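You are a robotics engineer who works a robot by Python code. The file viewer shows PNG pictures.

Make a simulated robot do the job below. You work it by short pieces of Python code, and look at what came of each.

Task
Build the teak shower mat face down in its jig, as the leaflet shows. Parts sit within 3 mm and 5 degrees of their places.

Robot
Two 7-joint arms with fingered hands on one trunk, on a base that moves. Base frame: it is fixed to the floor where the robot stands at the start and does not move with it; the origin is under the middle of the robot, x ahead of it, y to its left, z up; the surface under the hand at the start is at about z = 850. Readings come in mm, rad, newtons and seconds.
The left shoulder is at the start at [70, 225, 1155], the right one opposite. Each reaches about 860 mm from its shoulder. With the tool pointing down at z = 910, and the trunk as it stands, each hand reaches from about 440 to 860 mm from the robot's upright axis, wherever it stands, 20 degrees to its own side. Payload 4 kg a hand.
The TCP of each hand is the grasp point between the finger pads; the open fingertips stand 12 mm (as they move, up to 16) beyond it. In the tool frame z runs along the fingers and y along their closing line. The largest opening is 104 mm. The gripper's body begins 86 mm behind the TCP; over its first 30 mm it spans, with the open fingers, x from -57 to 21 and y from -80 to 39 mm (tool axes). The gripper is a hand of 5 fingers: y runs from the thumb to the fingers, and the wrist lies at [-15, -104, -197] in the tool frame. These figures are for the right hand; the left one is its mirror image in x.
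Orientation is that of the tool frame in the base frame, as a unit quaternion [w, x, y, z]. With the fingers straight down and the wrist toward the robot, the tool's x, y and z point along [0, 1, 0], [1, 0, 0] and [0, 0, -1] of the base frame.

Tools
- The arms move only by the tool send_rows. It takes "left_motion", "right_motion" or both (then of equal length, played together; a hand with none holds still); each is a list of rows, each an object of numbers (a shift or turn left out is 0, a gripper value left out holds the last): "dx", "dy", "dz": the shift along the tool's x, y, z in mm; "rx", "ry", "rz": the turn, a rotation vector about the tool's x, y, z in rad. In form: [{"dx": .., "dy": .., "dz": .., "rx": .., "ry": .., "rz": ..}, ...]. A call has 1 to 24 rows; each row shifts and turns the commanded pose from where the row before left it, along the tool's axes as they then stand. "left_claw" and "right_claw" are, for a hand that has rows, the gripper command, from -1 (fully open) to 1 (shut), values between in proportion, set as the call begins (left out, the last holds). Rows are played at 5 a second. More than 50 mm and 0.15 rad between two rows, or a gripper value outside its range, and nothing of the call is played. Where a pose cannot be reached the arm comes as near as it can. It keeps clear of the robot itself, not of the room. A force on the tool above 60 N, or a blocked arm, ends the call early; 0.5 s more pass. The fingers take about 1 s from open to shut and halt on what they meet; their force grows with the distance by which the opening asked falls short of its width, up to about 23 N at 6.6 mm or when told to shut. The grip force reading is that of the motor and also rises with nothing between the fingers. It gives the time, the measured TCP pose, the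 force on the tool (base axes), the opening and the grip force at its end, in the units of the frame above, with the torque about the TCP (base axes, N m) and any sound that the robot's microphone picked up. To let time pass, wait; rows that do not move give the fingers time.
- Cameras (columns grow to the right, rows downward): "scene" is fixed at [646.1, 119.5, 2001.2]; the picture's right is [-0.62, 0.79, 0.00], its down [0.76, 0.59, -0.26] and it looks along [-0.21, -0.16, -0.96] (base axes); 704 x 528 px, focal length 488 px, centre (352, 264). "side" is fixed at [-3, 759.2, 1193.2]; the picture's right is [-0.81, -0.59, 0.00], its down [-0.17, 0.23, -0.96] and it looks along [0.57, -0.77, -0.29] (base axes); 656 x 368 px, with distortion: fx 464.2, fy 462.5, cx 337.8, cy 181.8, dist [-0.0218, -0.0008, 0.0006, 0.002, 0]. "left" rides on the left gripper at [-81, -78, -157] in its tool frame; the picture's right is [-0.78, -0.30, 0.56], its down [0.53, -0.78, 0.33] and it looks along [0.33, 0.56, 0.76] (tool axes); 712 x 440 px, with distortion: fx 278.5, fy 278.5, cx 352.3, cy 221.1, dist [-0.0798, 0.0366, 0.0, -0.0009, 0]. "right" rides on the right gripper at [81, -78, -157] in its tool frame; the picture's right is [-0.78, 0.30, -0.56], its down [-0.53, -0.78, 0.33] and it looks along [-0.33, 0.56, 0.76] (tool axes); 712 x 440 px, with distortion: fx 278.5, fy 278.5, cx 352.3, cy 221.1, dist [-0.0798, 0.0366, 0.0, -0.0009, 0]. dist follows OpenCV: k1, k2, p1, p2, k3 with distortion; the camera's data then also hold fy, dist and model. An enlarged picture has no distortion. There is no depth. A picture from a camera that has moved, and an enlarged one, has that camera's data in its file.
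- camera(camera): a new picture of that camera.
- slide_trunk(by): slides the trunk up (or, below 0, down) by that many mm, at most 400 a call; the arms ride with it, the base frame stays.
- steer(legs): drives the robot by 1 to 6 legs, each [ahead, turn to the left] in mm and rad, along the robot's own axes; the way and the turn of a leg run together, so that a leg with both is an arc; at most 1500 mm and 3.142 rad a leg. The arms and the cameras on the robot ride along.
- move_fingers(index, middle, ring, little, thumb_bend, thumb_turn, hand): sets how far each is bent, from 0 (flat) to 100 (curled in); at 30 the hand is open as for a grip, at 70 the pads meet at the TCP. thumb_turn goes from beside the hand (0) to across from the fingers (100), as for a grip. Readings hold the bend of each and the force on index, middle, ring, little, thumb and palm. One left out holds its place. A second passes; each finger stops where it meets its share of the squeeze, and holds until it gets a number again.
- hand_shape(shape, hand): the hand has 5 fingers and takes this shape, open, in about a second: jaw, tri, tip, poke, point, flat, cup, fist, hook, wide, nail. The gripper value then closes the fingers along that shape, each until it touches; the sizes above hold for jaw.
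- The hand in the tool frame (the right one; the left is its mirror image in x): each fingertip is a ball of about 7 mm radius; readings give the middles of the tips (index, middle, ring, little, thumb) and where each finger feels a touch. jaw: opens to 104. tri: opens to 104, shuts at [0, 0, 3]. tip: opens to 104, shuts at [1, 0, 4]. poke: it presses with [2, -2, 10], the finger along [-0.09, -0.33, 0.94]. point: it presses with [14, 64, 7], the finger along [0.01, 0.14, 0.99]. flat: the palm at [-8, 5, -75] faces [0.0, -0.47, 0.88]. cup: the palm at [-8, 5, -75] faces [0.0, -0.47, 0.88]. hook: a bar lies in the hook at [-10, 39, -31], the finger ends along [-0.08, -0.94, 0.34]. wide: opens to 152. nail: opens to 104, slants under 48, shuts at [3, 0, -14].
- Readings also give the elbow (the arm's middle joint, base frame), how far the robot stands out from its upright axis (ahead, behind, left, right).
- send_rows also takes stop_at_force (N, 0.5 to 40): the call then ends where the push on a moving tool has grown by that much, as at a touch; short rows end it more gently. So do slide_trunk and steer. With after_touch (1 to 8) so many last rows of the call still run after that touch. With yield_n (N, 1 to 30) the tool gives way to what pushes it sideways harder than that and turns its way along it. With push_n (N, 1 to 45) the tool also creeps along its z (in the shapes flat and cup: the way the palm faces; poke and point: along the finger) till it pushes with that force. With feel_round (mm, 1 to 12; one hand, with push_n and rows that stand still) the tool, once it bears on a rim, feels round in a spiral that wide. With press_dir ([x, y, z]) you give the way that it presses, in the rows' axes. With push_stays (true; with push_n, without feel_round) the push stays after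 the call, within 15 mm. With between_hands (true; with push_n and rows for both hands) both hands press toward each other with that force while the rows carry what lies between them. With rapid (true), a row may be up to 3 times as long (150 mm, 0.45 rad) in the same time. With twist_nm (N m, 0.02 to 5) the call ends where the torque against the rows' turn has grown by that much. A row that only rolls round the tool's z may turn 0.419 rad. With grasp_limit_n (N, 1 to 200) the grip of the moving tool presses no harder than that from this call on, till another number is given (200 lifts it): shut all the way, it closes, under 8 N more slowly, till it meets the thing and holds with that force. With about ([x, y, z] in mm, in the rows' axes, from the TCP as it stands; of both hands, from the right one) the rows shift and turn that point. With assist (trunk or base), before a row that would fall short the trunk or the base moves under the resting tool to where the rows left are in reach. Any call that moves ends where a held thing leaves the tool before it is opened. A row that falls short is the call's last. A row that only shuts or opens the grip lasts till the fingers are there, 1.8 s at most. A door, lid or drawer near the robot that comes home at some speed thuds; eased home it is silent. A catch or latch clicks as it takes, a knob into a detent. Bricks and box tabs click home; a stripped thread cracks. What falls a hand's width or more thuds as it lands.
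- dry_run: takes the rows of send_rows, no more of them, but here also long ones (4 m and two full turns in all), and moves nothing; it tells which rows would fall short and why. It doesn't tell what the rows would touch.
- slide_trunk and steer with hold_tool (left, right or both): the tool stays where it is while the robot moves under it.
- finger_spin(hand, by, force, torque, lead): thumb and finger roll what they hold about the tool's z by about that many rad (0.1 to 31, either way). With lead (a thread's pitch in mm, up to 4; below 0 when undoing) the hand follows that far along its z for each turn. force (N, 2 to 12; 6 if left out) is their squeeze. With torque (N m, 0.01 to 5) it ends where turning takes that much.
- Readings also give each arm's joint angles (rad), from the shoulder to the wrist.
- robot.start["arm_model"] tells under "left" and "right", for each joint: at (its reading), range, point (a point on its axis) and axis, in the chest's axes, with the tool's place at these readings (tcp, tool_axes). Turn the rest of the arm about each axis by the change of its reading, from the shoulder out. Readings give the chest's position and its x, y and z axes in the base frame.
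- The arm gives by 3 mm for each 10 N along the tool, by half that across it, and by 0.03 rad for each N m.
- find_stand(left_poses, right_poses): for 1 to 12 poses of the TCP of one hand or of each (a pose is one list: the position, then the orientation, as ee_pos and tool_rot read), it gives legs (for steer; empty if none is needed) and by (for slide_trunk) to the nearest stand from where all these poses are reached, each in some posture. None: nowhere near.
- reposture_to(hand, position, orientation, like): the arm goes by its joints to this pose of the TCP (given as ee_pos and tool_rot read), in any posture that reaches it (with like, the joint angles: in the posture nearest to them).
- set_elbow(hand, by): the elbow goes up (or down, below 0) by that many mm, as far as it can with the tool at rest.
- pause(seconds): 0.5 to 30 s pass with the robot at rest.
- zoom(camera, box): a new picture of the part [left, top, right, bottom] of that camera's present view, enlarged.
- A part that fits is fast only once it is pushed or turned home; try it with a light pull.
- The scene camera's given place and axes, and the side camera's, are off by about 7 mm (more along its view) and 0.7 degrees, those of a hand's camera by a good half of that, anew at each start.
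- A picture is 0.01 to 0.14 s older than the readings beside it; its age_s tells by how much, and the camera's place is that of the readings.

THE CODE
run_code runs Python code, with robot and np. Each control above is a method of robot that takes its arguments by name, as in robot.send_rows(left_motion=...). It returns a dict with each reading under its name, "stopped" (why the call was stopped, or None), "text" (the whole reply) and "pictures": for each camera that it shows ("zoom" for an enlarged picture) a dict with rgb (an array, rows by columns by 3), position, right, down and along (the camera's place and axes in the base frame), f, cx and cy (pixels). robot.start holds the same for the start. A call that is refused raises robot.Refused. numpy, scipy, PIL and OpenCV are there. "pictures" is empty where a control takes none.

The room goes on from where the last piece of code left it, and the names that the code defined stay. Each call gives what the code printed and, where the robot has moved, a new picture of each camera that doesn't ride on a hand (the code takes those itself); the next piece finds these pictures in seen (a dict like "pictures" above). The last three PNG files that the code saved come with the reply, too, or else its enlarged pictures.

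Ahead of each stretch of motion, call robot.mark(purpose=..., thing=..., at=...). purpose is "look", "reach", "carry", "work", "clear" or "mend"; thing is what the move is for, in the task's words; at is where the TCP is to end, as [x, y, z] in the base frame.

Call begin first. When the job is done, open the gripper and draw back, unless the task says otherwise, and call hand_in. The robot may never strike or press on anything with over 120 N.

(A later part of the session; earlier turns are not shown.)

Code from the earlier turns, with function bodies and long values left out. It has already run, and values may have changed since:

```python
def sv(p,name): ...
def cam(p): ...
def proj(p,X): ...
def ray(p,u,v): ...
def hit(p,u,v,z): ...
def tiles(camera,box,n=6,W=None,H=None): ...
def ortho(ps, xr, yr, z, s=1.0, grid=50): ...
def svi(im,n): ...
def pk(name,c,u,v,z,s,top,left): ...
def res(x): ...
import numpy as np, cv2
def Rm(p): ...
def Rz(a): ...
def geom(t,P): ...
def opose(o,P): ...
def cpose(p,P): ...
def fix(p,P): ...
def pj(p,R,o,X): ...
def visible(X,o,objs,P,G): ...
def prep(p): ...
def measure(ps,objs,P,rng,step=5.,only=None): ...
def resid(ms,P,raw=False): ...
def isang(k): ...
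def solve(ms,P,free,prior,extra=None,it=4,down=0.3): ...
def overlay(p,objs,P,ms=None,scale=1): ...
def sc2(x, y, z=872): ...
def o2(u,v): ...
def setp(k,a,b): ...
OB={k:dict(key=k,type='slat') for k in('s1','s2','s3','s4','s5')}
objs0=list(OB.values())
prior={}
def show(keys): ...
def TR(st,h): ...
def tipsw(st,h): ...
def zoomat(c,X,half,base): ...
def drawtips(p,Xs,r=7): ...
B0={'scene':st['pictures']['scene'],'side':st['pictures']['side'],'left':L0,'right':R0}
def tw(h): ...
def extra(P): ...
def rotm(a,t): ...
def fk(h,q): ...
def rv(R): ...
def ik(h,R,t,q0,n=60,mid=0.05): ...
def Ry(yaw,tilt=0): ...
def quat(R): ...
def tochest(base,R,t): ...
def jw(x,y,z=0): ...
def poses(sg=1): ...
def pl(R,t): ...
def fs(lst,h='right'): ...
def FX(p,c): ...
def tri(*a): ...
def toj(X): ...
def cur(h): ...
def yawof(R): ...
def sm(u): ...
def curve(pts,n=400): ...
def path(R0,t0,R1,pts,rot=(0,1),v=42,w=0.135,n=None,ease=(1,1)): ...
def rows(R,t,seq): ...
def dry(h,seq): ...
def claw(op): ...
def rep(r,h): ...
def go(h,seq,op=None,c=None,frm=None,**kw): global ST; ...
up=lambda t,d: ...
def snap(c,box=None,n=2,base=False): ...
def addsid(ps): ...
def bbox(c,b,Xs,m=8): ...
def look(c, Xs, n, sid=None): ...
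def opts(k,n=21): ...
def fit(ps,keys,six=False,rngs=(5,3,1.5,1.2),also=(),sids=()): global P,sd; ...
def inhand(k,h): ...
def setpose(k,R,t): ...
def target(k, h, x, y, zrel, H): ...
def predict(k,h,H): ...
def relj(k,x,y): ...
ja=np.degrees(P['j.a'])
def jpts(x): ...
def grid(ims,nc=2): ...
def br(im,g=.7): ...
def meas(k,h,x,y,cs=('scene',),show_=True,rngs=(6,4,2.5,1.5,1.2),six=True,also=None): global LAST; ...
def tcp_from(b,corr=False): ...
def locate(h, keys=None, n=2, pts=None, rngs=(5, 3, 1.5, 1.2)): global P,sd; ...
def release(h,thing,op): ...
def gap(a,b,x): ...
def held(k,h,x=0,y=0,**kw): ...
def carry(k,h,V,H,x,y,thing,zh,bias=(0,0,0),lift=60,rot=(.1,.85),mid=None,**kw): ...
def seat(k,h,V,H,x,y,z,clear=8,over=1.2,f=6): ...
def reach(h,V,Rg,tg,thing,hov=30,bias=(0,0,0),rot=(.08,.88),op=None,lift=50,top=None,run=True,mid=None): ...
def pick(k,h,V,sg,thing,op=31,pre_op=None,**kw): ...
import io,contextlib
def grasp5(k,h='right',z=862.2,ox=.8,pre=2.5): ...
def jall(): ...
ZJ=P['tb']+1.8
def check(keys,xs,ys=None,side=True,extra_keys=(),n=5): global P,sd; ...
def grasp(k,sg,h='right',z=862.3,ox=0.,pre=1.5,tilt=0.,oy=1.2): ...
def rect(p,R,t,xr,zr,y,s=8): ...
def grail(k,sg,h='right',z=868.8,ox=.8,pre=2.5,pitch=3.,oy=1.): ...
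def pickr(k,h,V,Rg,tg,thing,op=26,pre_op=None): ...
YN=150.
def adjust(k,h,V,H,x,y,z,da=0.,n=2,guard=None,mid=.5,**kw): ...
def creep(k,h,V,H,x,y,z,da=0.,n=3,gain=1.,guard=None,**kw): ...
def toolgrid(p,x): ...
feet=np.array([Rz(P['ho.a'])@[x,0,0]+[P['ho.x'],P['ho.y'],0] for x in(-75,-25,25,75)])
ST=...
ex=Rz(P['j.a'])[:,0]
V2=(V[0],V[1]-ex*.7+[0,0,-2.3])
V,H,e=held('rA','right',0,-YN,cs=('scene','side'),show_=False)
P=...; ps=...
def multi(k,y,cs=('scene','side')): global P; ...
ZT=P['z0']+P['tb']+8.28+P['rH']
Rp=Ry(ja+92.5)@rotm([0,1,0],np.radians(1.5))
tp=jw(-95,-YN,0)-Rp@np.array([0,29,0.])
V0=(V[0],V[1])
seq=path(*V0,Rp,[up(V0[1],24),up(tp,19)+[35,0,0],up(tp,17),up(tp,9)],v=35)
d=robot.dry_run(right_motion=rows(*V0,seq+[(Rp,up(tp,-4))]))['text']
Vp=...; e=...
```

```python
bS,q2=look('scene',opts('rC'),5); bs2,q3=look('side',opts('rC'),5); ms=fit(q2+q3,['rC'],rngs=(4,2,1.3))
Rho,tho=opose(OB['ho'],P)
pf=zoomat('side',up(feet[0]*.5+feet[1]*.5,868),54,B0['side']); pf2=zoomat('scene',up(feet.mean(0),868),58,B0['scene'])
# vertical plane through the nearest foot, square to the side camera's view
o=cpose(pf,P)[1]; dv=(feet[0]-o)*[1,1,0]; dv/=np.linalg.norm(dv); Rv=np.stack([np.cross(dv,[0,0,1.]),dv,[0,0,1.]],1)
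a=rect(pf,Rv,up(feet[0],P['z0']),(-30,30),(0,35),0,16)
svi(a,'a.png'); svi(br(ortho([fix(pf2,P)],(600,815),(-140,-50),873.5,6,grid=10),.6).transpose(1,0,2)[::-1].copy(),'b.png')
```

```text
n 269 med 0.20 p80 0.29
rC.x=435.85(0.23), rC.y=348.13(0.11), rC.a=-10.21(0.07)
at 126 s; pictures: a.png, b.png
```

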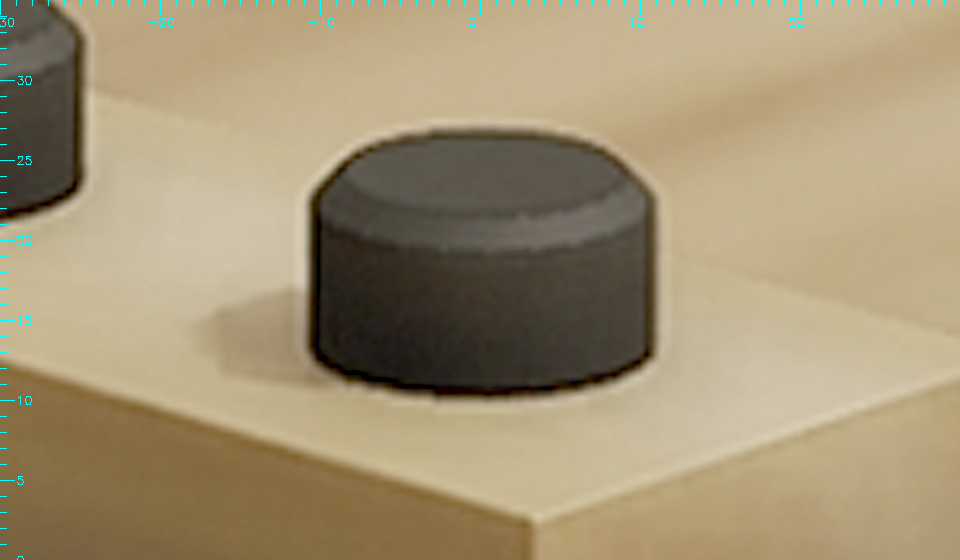

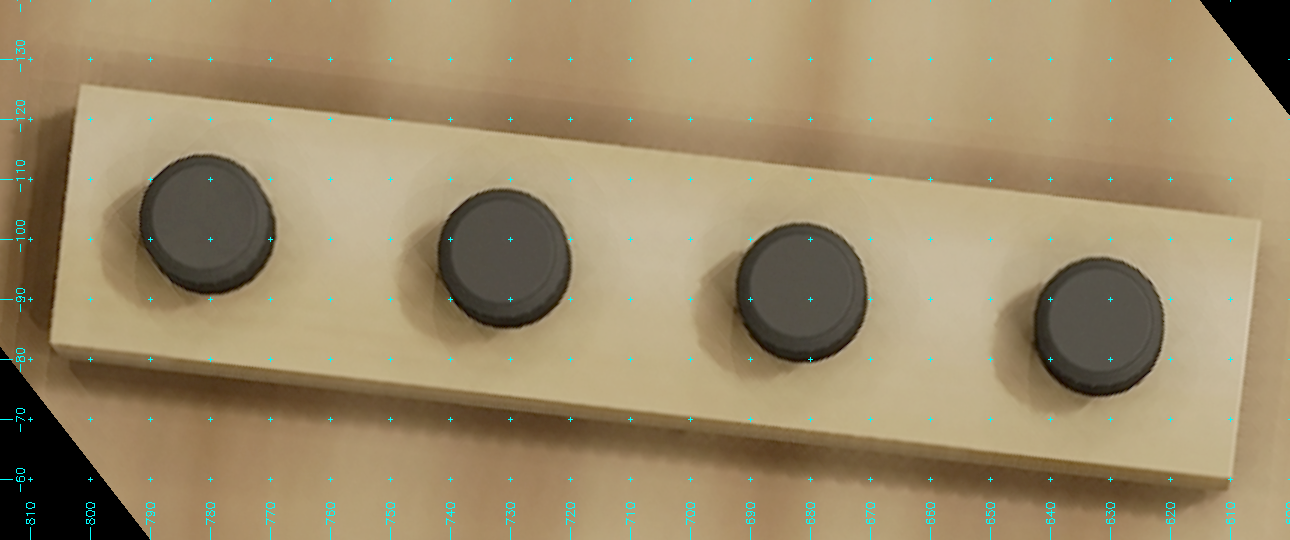

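```python
RgL,tgL=grail('rC',-1,h='left',z=868.6,pre=3.,oy=1.5); print(RgL.round(3),'ring vs index',(RgL@[27,25,-.3])[2],(RgL@[-6,25,4])[2])
Rl,tl=cur('left'); teL=up(tgL,26)
Rf_=Ry(10); teR=up(feet[0],915)
N=15
sr=path(*Vp,Rf_,[up(Vp[1],45),[400,-120,960],[600,-95,955],teR],rot=(.1,.92),n=N)
sl=path(Rl,tl,RgL,[up(teL,150),teL],n=N)
rr,rl=rows(*Vp,sr),rows(Rl,tl,sl)
for q_ in(rr,rl): print(max(np.linalg.norm([r['dx'],r['dy'],r['dz']]) for r in q_),max(np.linalg.norm([r['rx'],r['ry'],r['rz']]) for r in q_))
d=robot.dry_run(left_motion=rl,right_motion=rr)['text']; print(d[:200])
if d.startswith('every'):
    robot.mark(purpose='reach',thing='plain middle rail',at=[float(v) for v in tgL])
    ST=robot.send_rows(left_motion=rl,right_motion=rr,left_claw=claw(48)); rep(ST,'left'); rep(ST,'right')
    VL,b,q=locate('left',pts=np.r_[opts('rC'),opts('rB')],rngs=(7,5,3,1.5,1.2)); svi(br(overlay(b,objs0,P,scale=2)),'b.png')
    print(ST['left_fingertips'])
    p=zoomat('left',VL[1],75,b); svi(drawtips(p|{'sid':b['sid']},np.array(ST['left_fingertips'])@VL[0].T+VL[1]),'a.png')
```

```text
[[ 0.972 -0.229 -0.051]
 [-0.228 -0.974  0.012]
 [-0.052  0.    -0.999]] ring vs index -1.1134819581331115 -3.6805024015606325
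37.35743088406562 0.12336299126022612
24.104639146667463 0.0076704949961371085
every row is in reach
left fingertips at the last pose, as now bent (base frame): [[416.0, 292.0, 892.0], [432.0, 287.0, 890.0], [449.0, 282.0, 893.0], [465.0, 282.0, 911.0], [448.0, 405.0, 893.0]]
ri
left t=129.8 stop: None pos [435.4 346.5 893.1] yaw -103.44 z-axis [-0.051  0.014 -0.999] F [0.5, 0.3, -0.5] M [-0.01, -0.01, -0.04] open 47.5 ff [0.0, 0.1, 0.0, 0.1, 0.1, 0.0] {}
right t=129.8 stop: None pos [635.  -86.6 913.7] yaw 10.23 z-axis [-0.004 -0.002 -1.   ] F [-0.1, 0.6, 0.3] M [0.0, 0.01, 0.03] open 42.4 ff [0.0, 0.0, 0.1, 0.0, 0.1, 0.0] {}
n 1154 med 0.26 p80 0.70
left_137.0=1.65(0.32), left_137.1=3.41(0.26), left_137.2=-2.29(0.24), left_137.3=0.07(0.05), left_137.4=-0.15(0.05), left_137.5=-0.07(0.04)
vision tcp [433.6 351.  895.7] -103.37 read [435.4 346.5 893.1]
[[-6.0, 30.4, 3.6], [11.4, 31.2, 3.8], [27.3, 31.2, 0.4], [42.9, 34.1, -12.3], [0.0, -31.8, 3.6]]
at 130 s; pictures: scene, side, b.png, a.png
```

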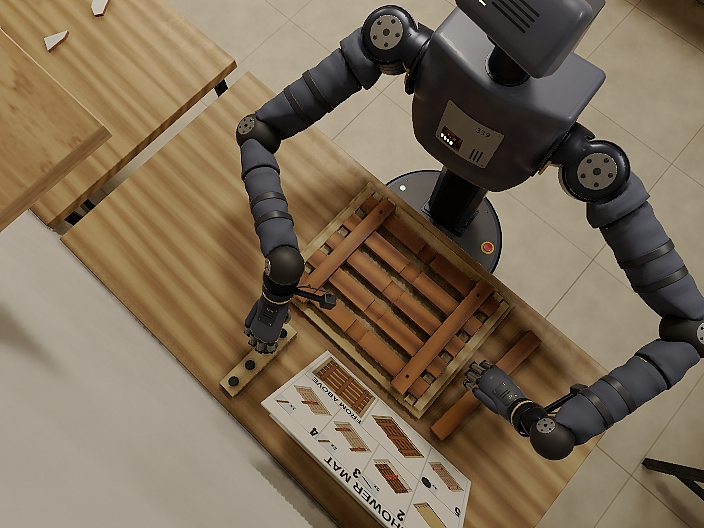

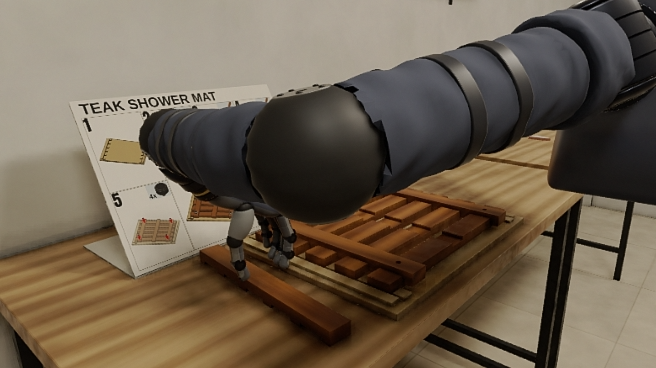

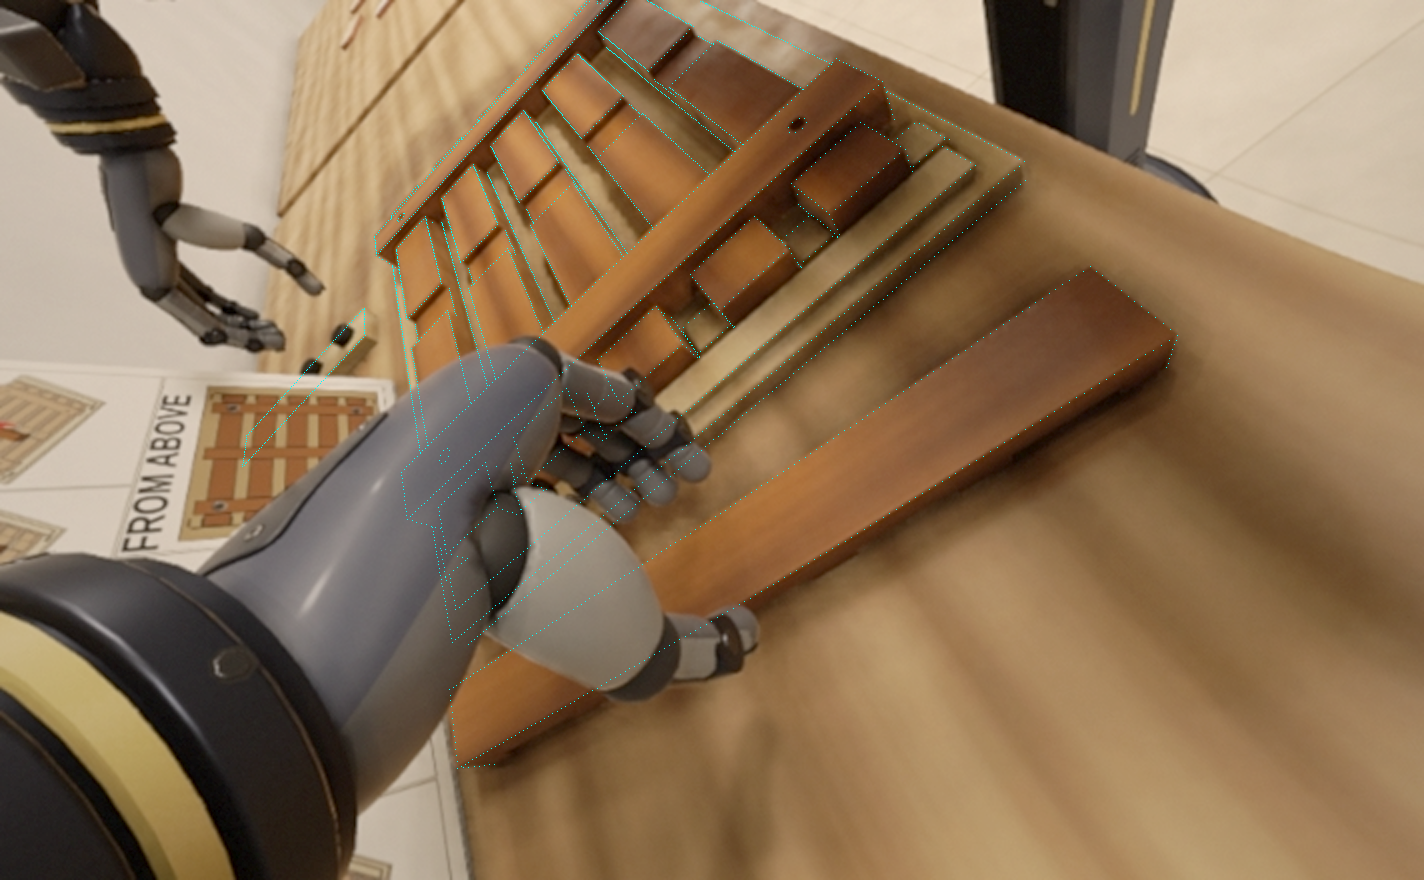

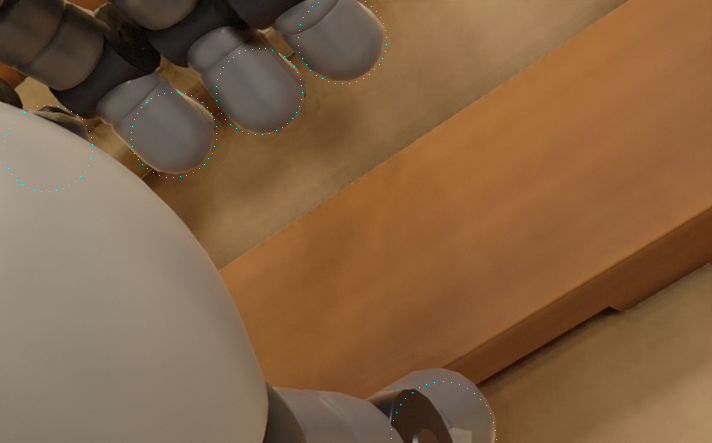

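```python
import inspect
print([k for k in OB])
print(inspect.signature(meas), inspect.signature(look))
Psave=dict(P)
ps,es=check(['s1','s2','s3','s4','s5'],[124.3,62.2,0,-62.2,-124.3],side=False)
a=robot.camera(camera='left')['pictures']['left']
b=robot.camera(camera='scene')['pictures']['scene']
from PIL import Image
Image.fromarray(a['rgb']).save('l.png'); Image.fromarray(b['rgb']).save('s.png')
```

```text
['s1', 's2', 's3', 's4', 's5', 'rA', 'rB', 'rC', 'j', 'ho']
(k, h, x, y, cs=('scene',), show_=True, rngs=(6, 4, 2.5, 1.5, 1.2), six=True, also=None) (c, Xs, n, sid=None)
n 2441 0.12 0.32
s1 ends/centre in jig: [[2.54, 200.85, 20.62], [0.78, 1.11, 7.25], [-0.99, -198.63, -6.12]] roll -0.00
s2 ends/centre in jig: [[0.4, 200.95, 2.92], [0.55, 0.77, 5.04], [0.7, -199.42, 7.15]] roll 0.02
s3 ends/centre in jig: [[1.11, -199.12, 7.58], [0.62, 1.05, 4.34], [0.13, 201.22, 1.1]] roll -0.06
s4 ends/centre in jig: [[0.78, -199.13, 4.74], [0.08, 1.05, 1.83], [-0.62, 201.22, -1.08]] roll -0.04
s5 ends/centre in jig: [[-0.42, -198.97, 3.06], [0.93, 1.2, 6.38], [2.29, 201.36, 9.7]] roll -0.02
at 130 s; pictures: l.png, s.png
```

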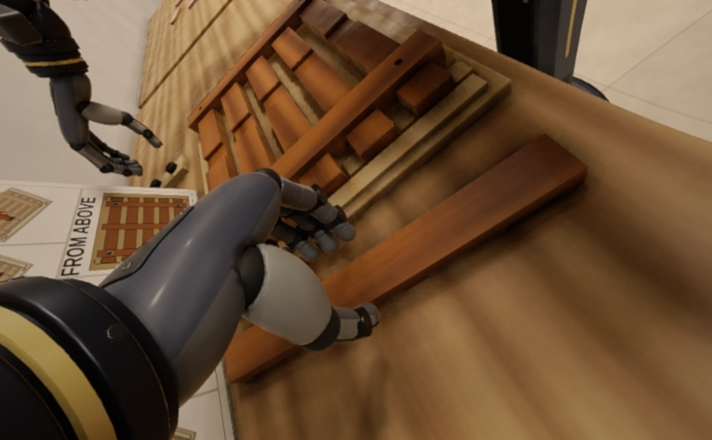

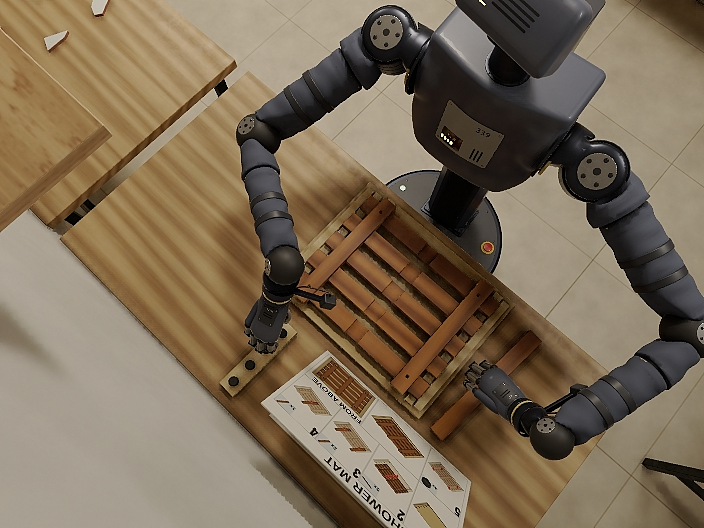

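```python
P=dict(Psave)
keys=['s1','s2','s3','s4','s5']; xs=[124.3,62.2,0,-62.2,-124.3]
for k in keys:
    print(k,{s:round(P.get(k+s,0),4) for s in('.z','.rx','.ry')})
    P[k+'.rx']=0.;P[k+'.ry']=0.;P[k+'.z']=ZJ
for rng in(3,2,1.5,1.2):
    ms=measure(ps,list(OB.values()),P,rng,only=keys); P,sd=solve(ms,P,[k+s for k in keys for s in('.x','.y','.a')],prior,it=2)
for k,x in zip(keys,xs): relj(k,x,0)
RgL,tgL=grail('rC',-1,h='left',z=868.0,pre=3.,oy=1.5); print(tgL,yawof(RgL))
V2,b,q=locate('left')
```

```text
s1 {'.z': np.float64(12.0126), '.rx': np.float64(0.003), '.ry': np.float64(0.0001)}
s2 {'.z': np.float64(12.0507), '.rx': np.float64(0.0031), '.ry': np.float64(-0.0008)}
s3 {'.z': np.float64(12.0924), '.rx': np.float64(-0.003), '.ry': np.float64(0.0)}
s4 {'.z': np.float64(12.1463), '.rx': np.float64(-0.002), '.ry': np.float64(-0.0005)}
s5 {'.z': np.float64(12.474), '.rx': np.float64(-0.0016), '.ry': np.float64(0.0001)}
s1 ends/centre in jig: [[0.22, 200.03, 1.8], [0.11, -0.16, 1.8], [-0.01, -200.36, 1.8]] roll 0.00
s2 ends/centre in jig: [[0.22, 200.11, 1.8], [0.05, -0.09, 1.8], [-0.11, -200.28, 1.8]] roll 0.00
s3 ends/centre in jig: [[-0.13, -199.51, 1.8], [0.06, 0.69, 1.8], [0.26, 200.88, 1.8]] roll 0.00
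s4 ends/centre in jig: [[-0.03, -199.26, 1.8], [0.05, 0.94, 1.8], [0.14, 201.14, 1.8]] roll 0.00
s5 ends/centre in jig: [[-0.84, -199.49, 1.8], [-0.51, 0.7, 1.8], [-0.19, 200.9, 1.8]] roll 0.00
[434.73419184 346.85529232 868.04186876] -103.21398381181987
Traceback (most recent call last):
  File "code84", line 10, in <module>
    V2,b,q=locate('left')
           ~~~~~~^^^^^^^^
  File "code26", line 7, in locate
    b,q=look(h,pts,n); s=b['sid']
        ~~~~^^^^^^^^^
  File "code20", line 8, in look
    uv=pj(b,R,o,Xs); uv=uv[(uv[:,0]>2)&(uv[:,0]<W0-2)&(uv[:,1]>2)&(uv[:,1]<H0-2)]; ps=[]
ValueError: operands could not be broadcast together with shapes (0,) (3,)
at 130 s; pictures: none, as the robot has not moved
```

```python
ok=pickr('rC','left',VL,RgL,tgL,'plain middle rail'); print(ok)
if ok:
    V,H,e=held('rC','left',0,0,cs=('scene',),six=False)
```

```text
left t=130.9 stop: None pos [436.6 342.9 866.3] yaw -102.87 z-axis [-0.055  0.014 -0.998] F [-0.1, -1.0, 0.8] M [-0.03, 0.0, -0.02] open 47.5 ff [0.0, 0.0, 0.0, 0.0, 0.0, 0.0] {}
[434.73419184 346.85529232 868.04186876]
left t=132.0 stop: None pos [436.5 343.  866.1] yaw -102.87 z-axis [-0.055  0.014 -0.998] F [-0.5, -0.6, 0.5] M [-0.02, 0.05, 0.0] open 31.6 ff [11.9, 5.4, 2.3, 0.0, 19.4, 0.0] {}
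[[-4.9, 24.0, 4.3], [11.4, 24.3, 4.2], [27.5, 23.6, 0.3], [43.2, 22.1, -12.0], [-0.8, -20.6, 1.9]] [[-6.2, 20.1, 3.9], [11.4, 19.1, 2.9], [27.1, 18.0, -0.4], None, [-0.6, -16.3, 2.4]]
True
n 559 med 0.26 p80 0.67
rC.x=435.27(0.35), rC.y=346.13(0.26), rC.a=-10.91(0.12), left_140.0=0.83(0.63), left_140.1=1.87(0.59), left_140.2=-0.71(0.60), left_140.3=-0.10(0.14), left_140.4=0.05(0.14), left_140.5=0.02(0.12)
rC ends/centre in jig: [[-146.71, 308.84, -10.27], [12.6, 291.33, -10.27], [171.92, 273.82, -10.27]] roll 0.00
V [434.  345.3 866.4] -103.04 in hand [[0.998, -0.037, -0.057], [-0.037, -0.999, -0.002], [-0.056, 0.004, -0.998]] [ 2.  -1.1 17.7]
at 132 s; pictures: scene, side, a.png
```

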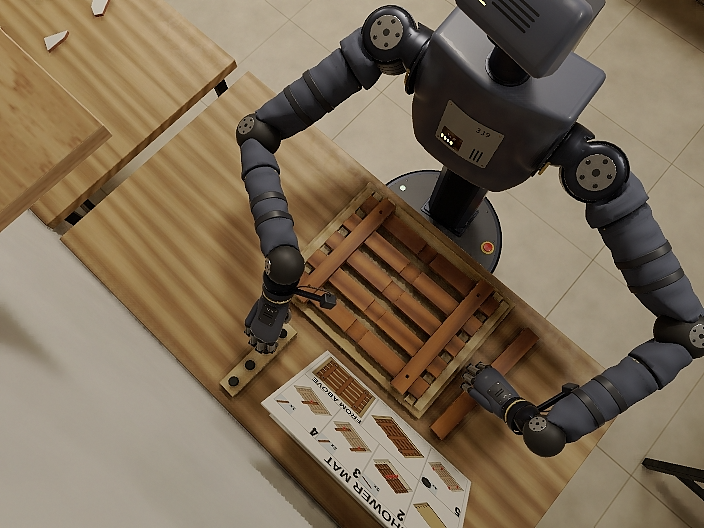

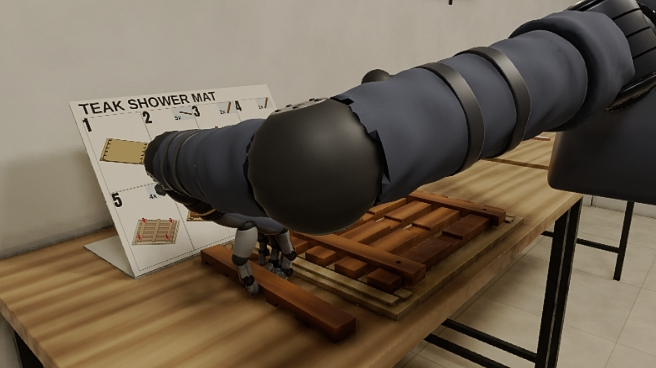

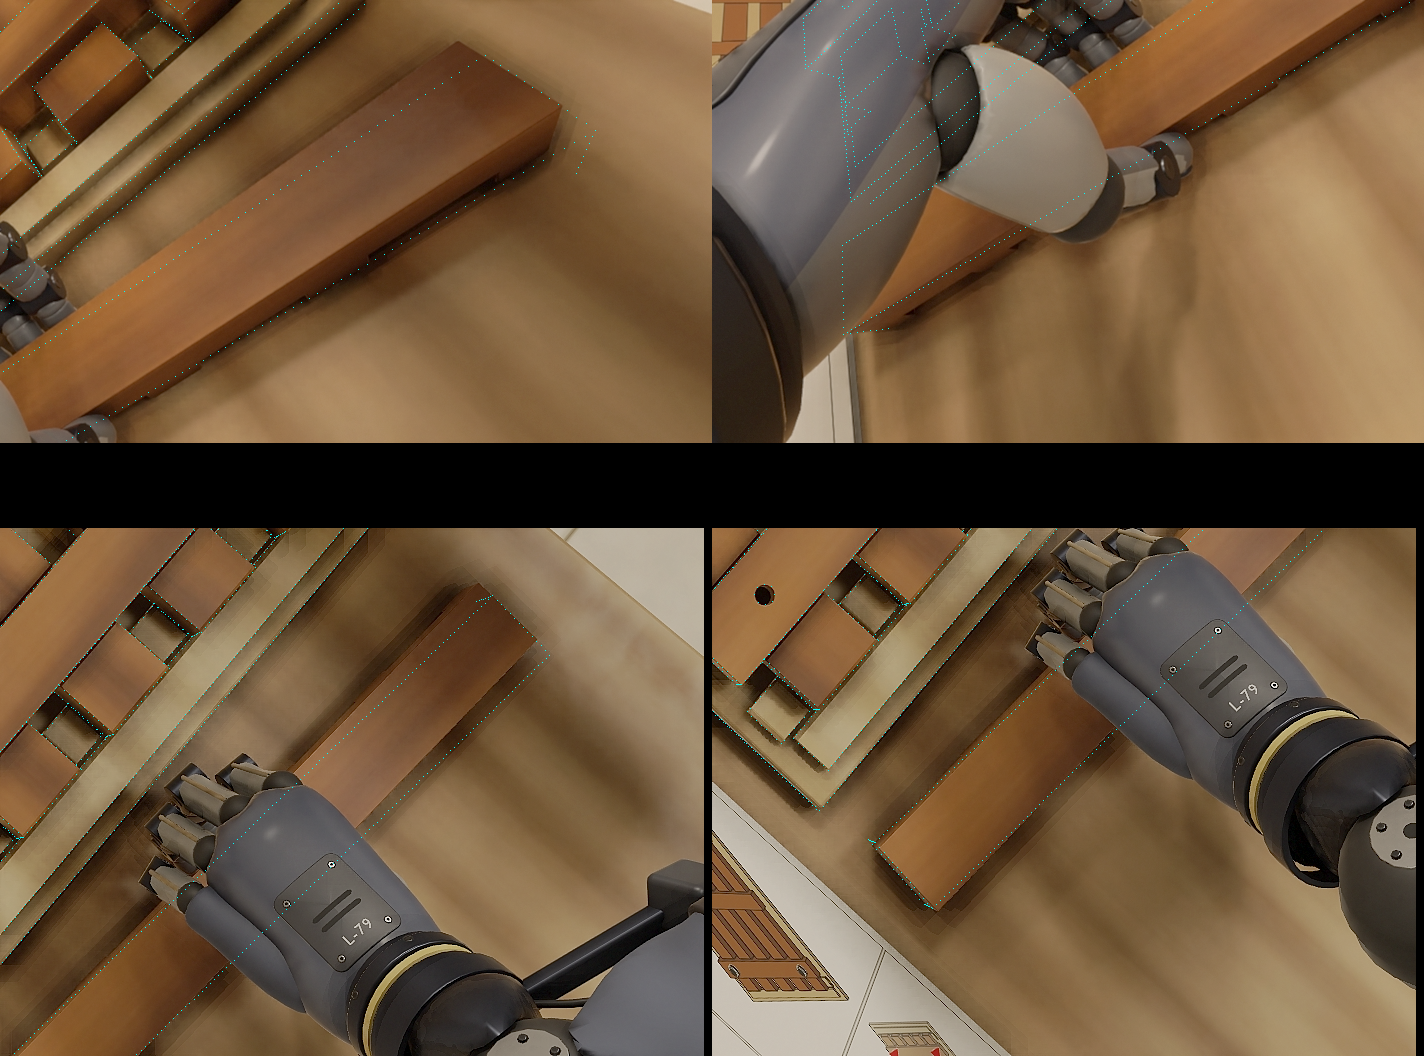

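```python
P['rC.a']=np.radians(-8.6); P['rC.x']=435.; P['rC.y']=344.5
V,H,e=held('rC','left',0,0,cs=('scene','side'),six=False)
```

```text
n 993 med 0.24 p80 0.54
rC.x=434.40(0.24), rC.y=342.99(0.13), rC.a=-8.87(0.07), left_142.0=0.89(0.62), left_142.1=2.85(0.53), left_142.2=-2.63(0.48), left_142.3=-0.08(0.13), left_142.4=-0.02(0.14), left_142.5=-0.04(0.10)
rC ends/centre in jig: [[-147.83, 299.96, -10.27], [12.0, 288.13, -10.27], [171.83, 276.3, -10.27]] roll 0.00
V [434.4 347.  867.6] -102.99 in hand [[0.996, -0.072, -0.056], [-0.072, -0.997, -0.001], [-0.056, 0.005, -0.998]] [ 1.9  3.9 19. ]
at 132 s; pictures: a.png
```

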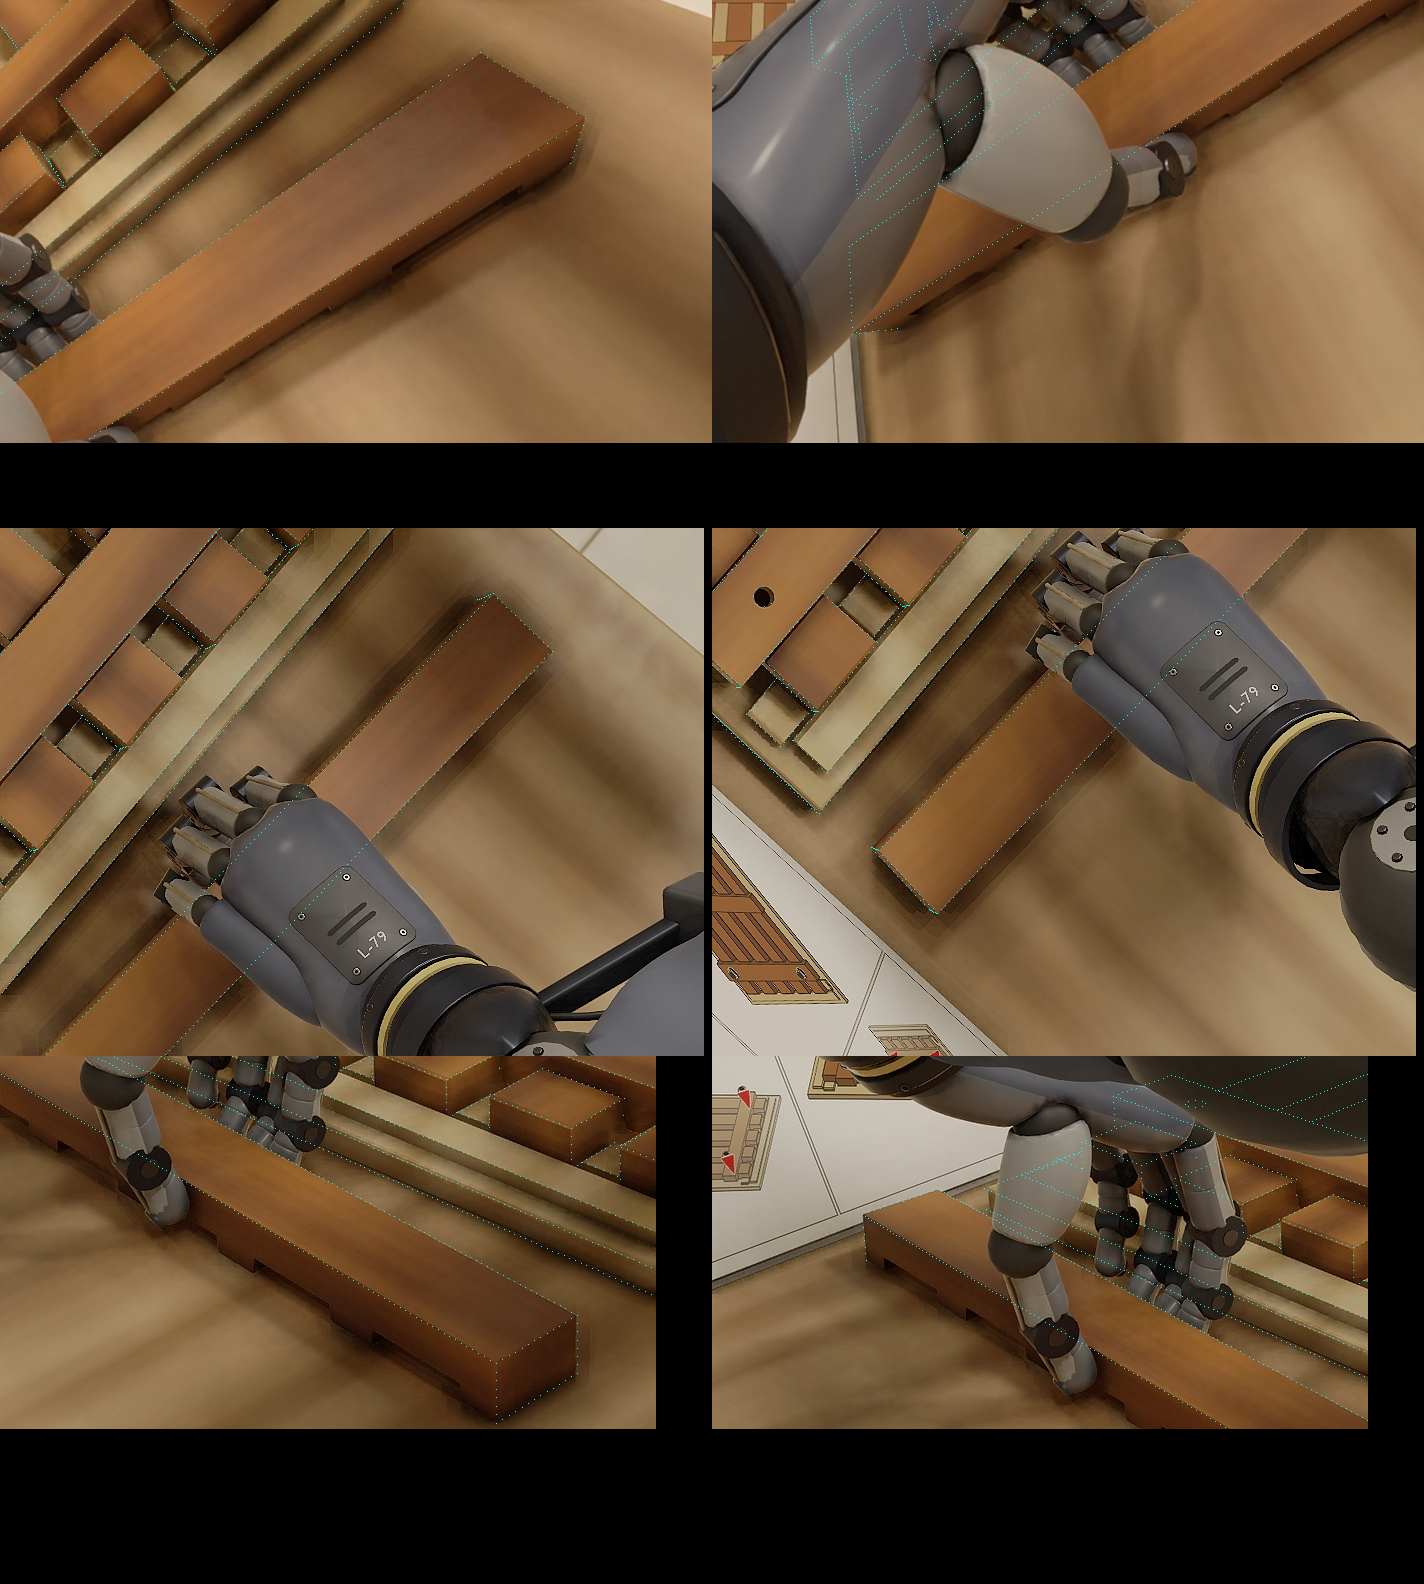

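```python
ok=carry('rC','left',V,H,0,0.4,'plain middle rail',ZJ+19.3+7)
if ok:
    V,H,e=held('rC','left',0,0.4,cs=('scene','side'))
```

```text
12 [398.87810315  61.13026513 905.9955158 ] -98.75467309484928 every row is in reach
left fin
left t=134.8 stop: None pos [400.   55.5 904.6] yaw -99.06 z-axis [-0.048  0.008 -0.999] F [0.7, -0.5, -0.9] M [0.01, 0.02, 0.01] open 31.7 ff [9.7, 4.4, 3.0, 0.0, 16.9, 0.0] {}
n 2379 med 0.17 p80 0.41
rC.x=397.60(0.24), rC.y=57.19(0.24), rC.a=-6.05(0.08), rC.z=38.70(0.20), rC.rx=0.44(0.50), rC.ry=-0.71(0.12), left_145.0=2.24(0.38), left_145.1=-0.31(0.34), left_145.2=-1.84(0.24), left_145.3=-0.01(0.07), left_145.4=-0.18(0.09), left_145.5=-0.20(0.06)
rC ends/centre in jig: [[-161.76, 3.82, 26.46], [-1.55, -0.11, 28.43], [158.66, -4.04, 30.41]] roll 0.44
V [396.6  60.6 906.2] -99.00 in hand [[0.997, -0.052, -0.062], [-0.051, -0.999, 0.011], [-0.062, -0.007, -0.998]] [ 2.5  3.2 18.9]
at 135 s; pictures: scene, side, a.png
```

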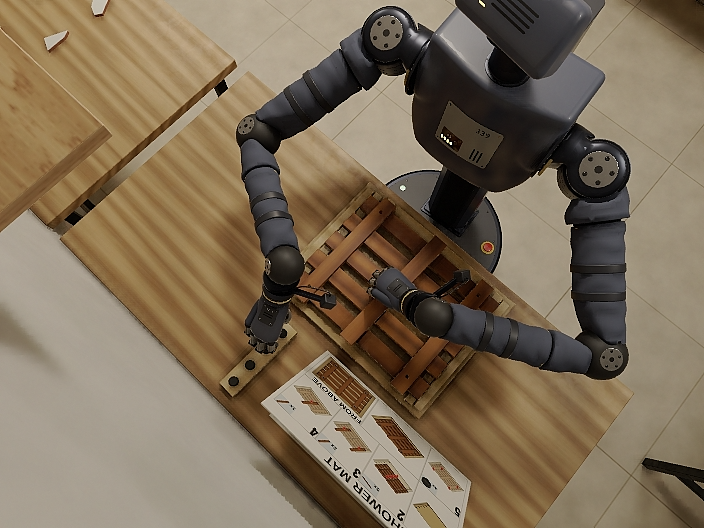

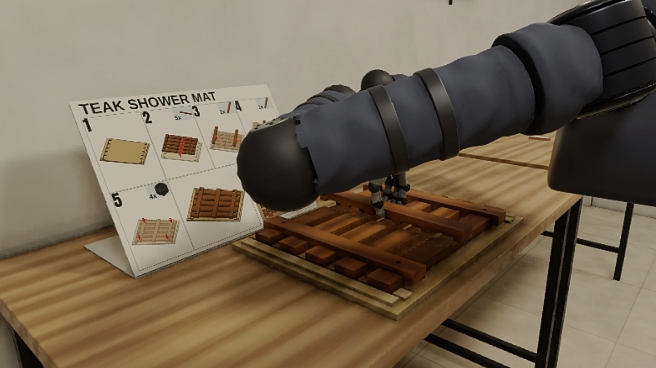

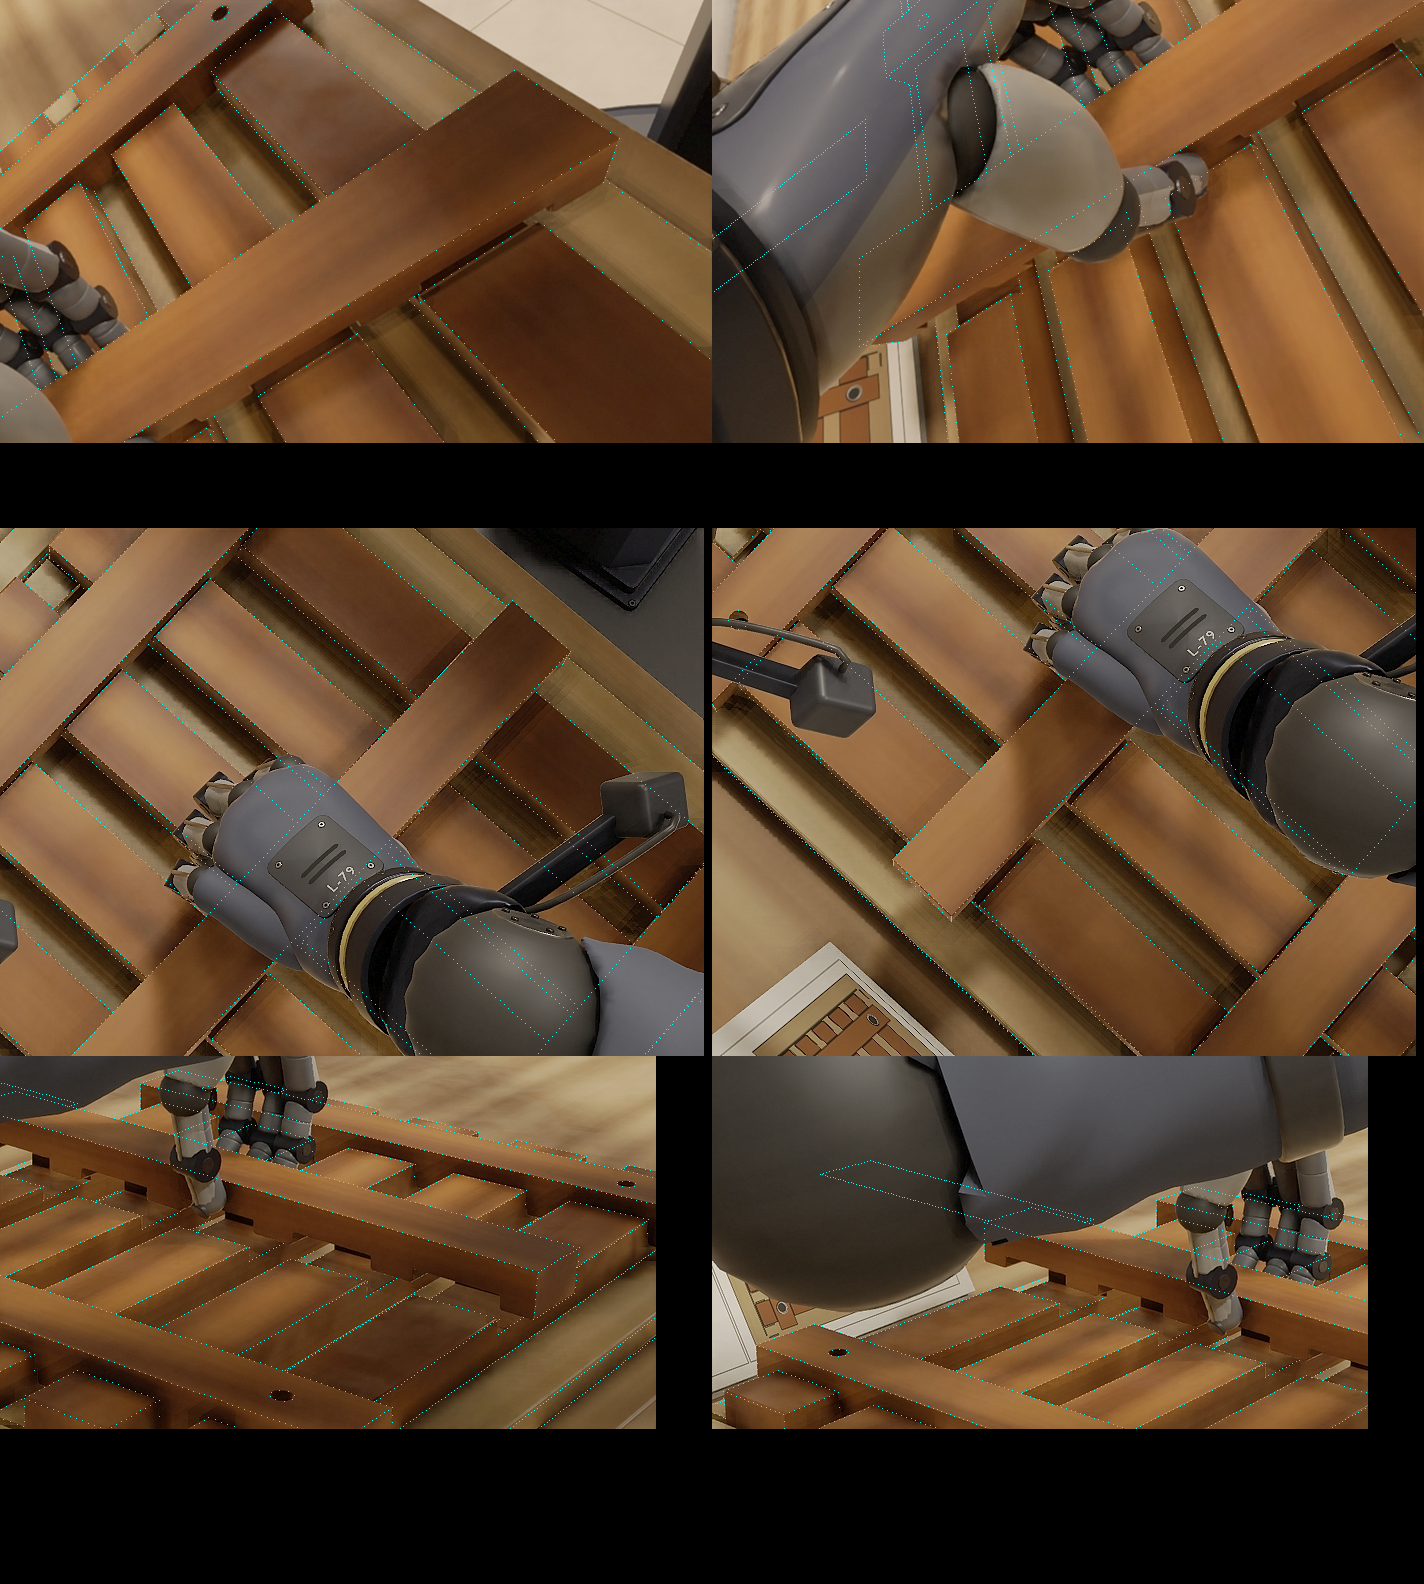

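```python
creep('rC','left',V,H,0,0.4,P['tb']+17.5,da=-0.25)
V,H,e=held('rC','left',0,0.4,cs=('scene','side'))
```

```text
left t=135.8 stop: None pos [401.5  57.6 894.9] yaw -97.79 z-axis [-0.068  0.005 -0.998] F [-1.0, 0.9, -1.5] M [-0.01, 0.03, 0.01] open 31.7 ff [9.8, 4.3, 3.0, 0.0, 16.7, 0.0] {}
n 2329 med 0.16 p80 0.39
rC.x=399.48(0.24), rC.y=57.43(0.25), rC.a=-4.65(0.08), rC.z=28.67(0.20), rC.rx=0.31(0.53), rC.ry=0.12(0.11), left_148.0=2.14(0.38), left_148.1=0.80(0.35), left_148.2=-1.78(0.24), left_148.3=-0.11(0.08), left_148.4=-0.12(0.09), left_148.5=-0.16(0.06)
rC ends/centre in jig: [[-159.97, 0.31, 18.74], [0.3, 0.28, 18.4], [160.57, 0.25, 18.06]] roll 0.31
V [398.9  60.9 896.2] -97.72 in hand [[0.996, -0.054, -0.066], [-0.054, -0.998, 0.012], [-0.066, -0.009, -0.998]] [ 2.3  3.3 18.9]
at 136 s; pictures: scene, side, a.png
```

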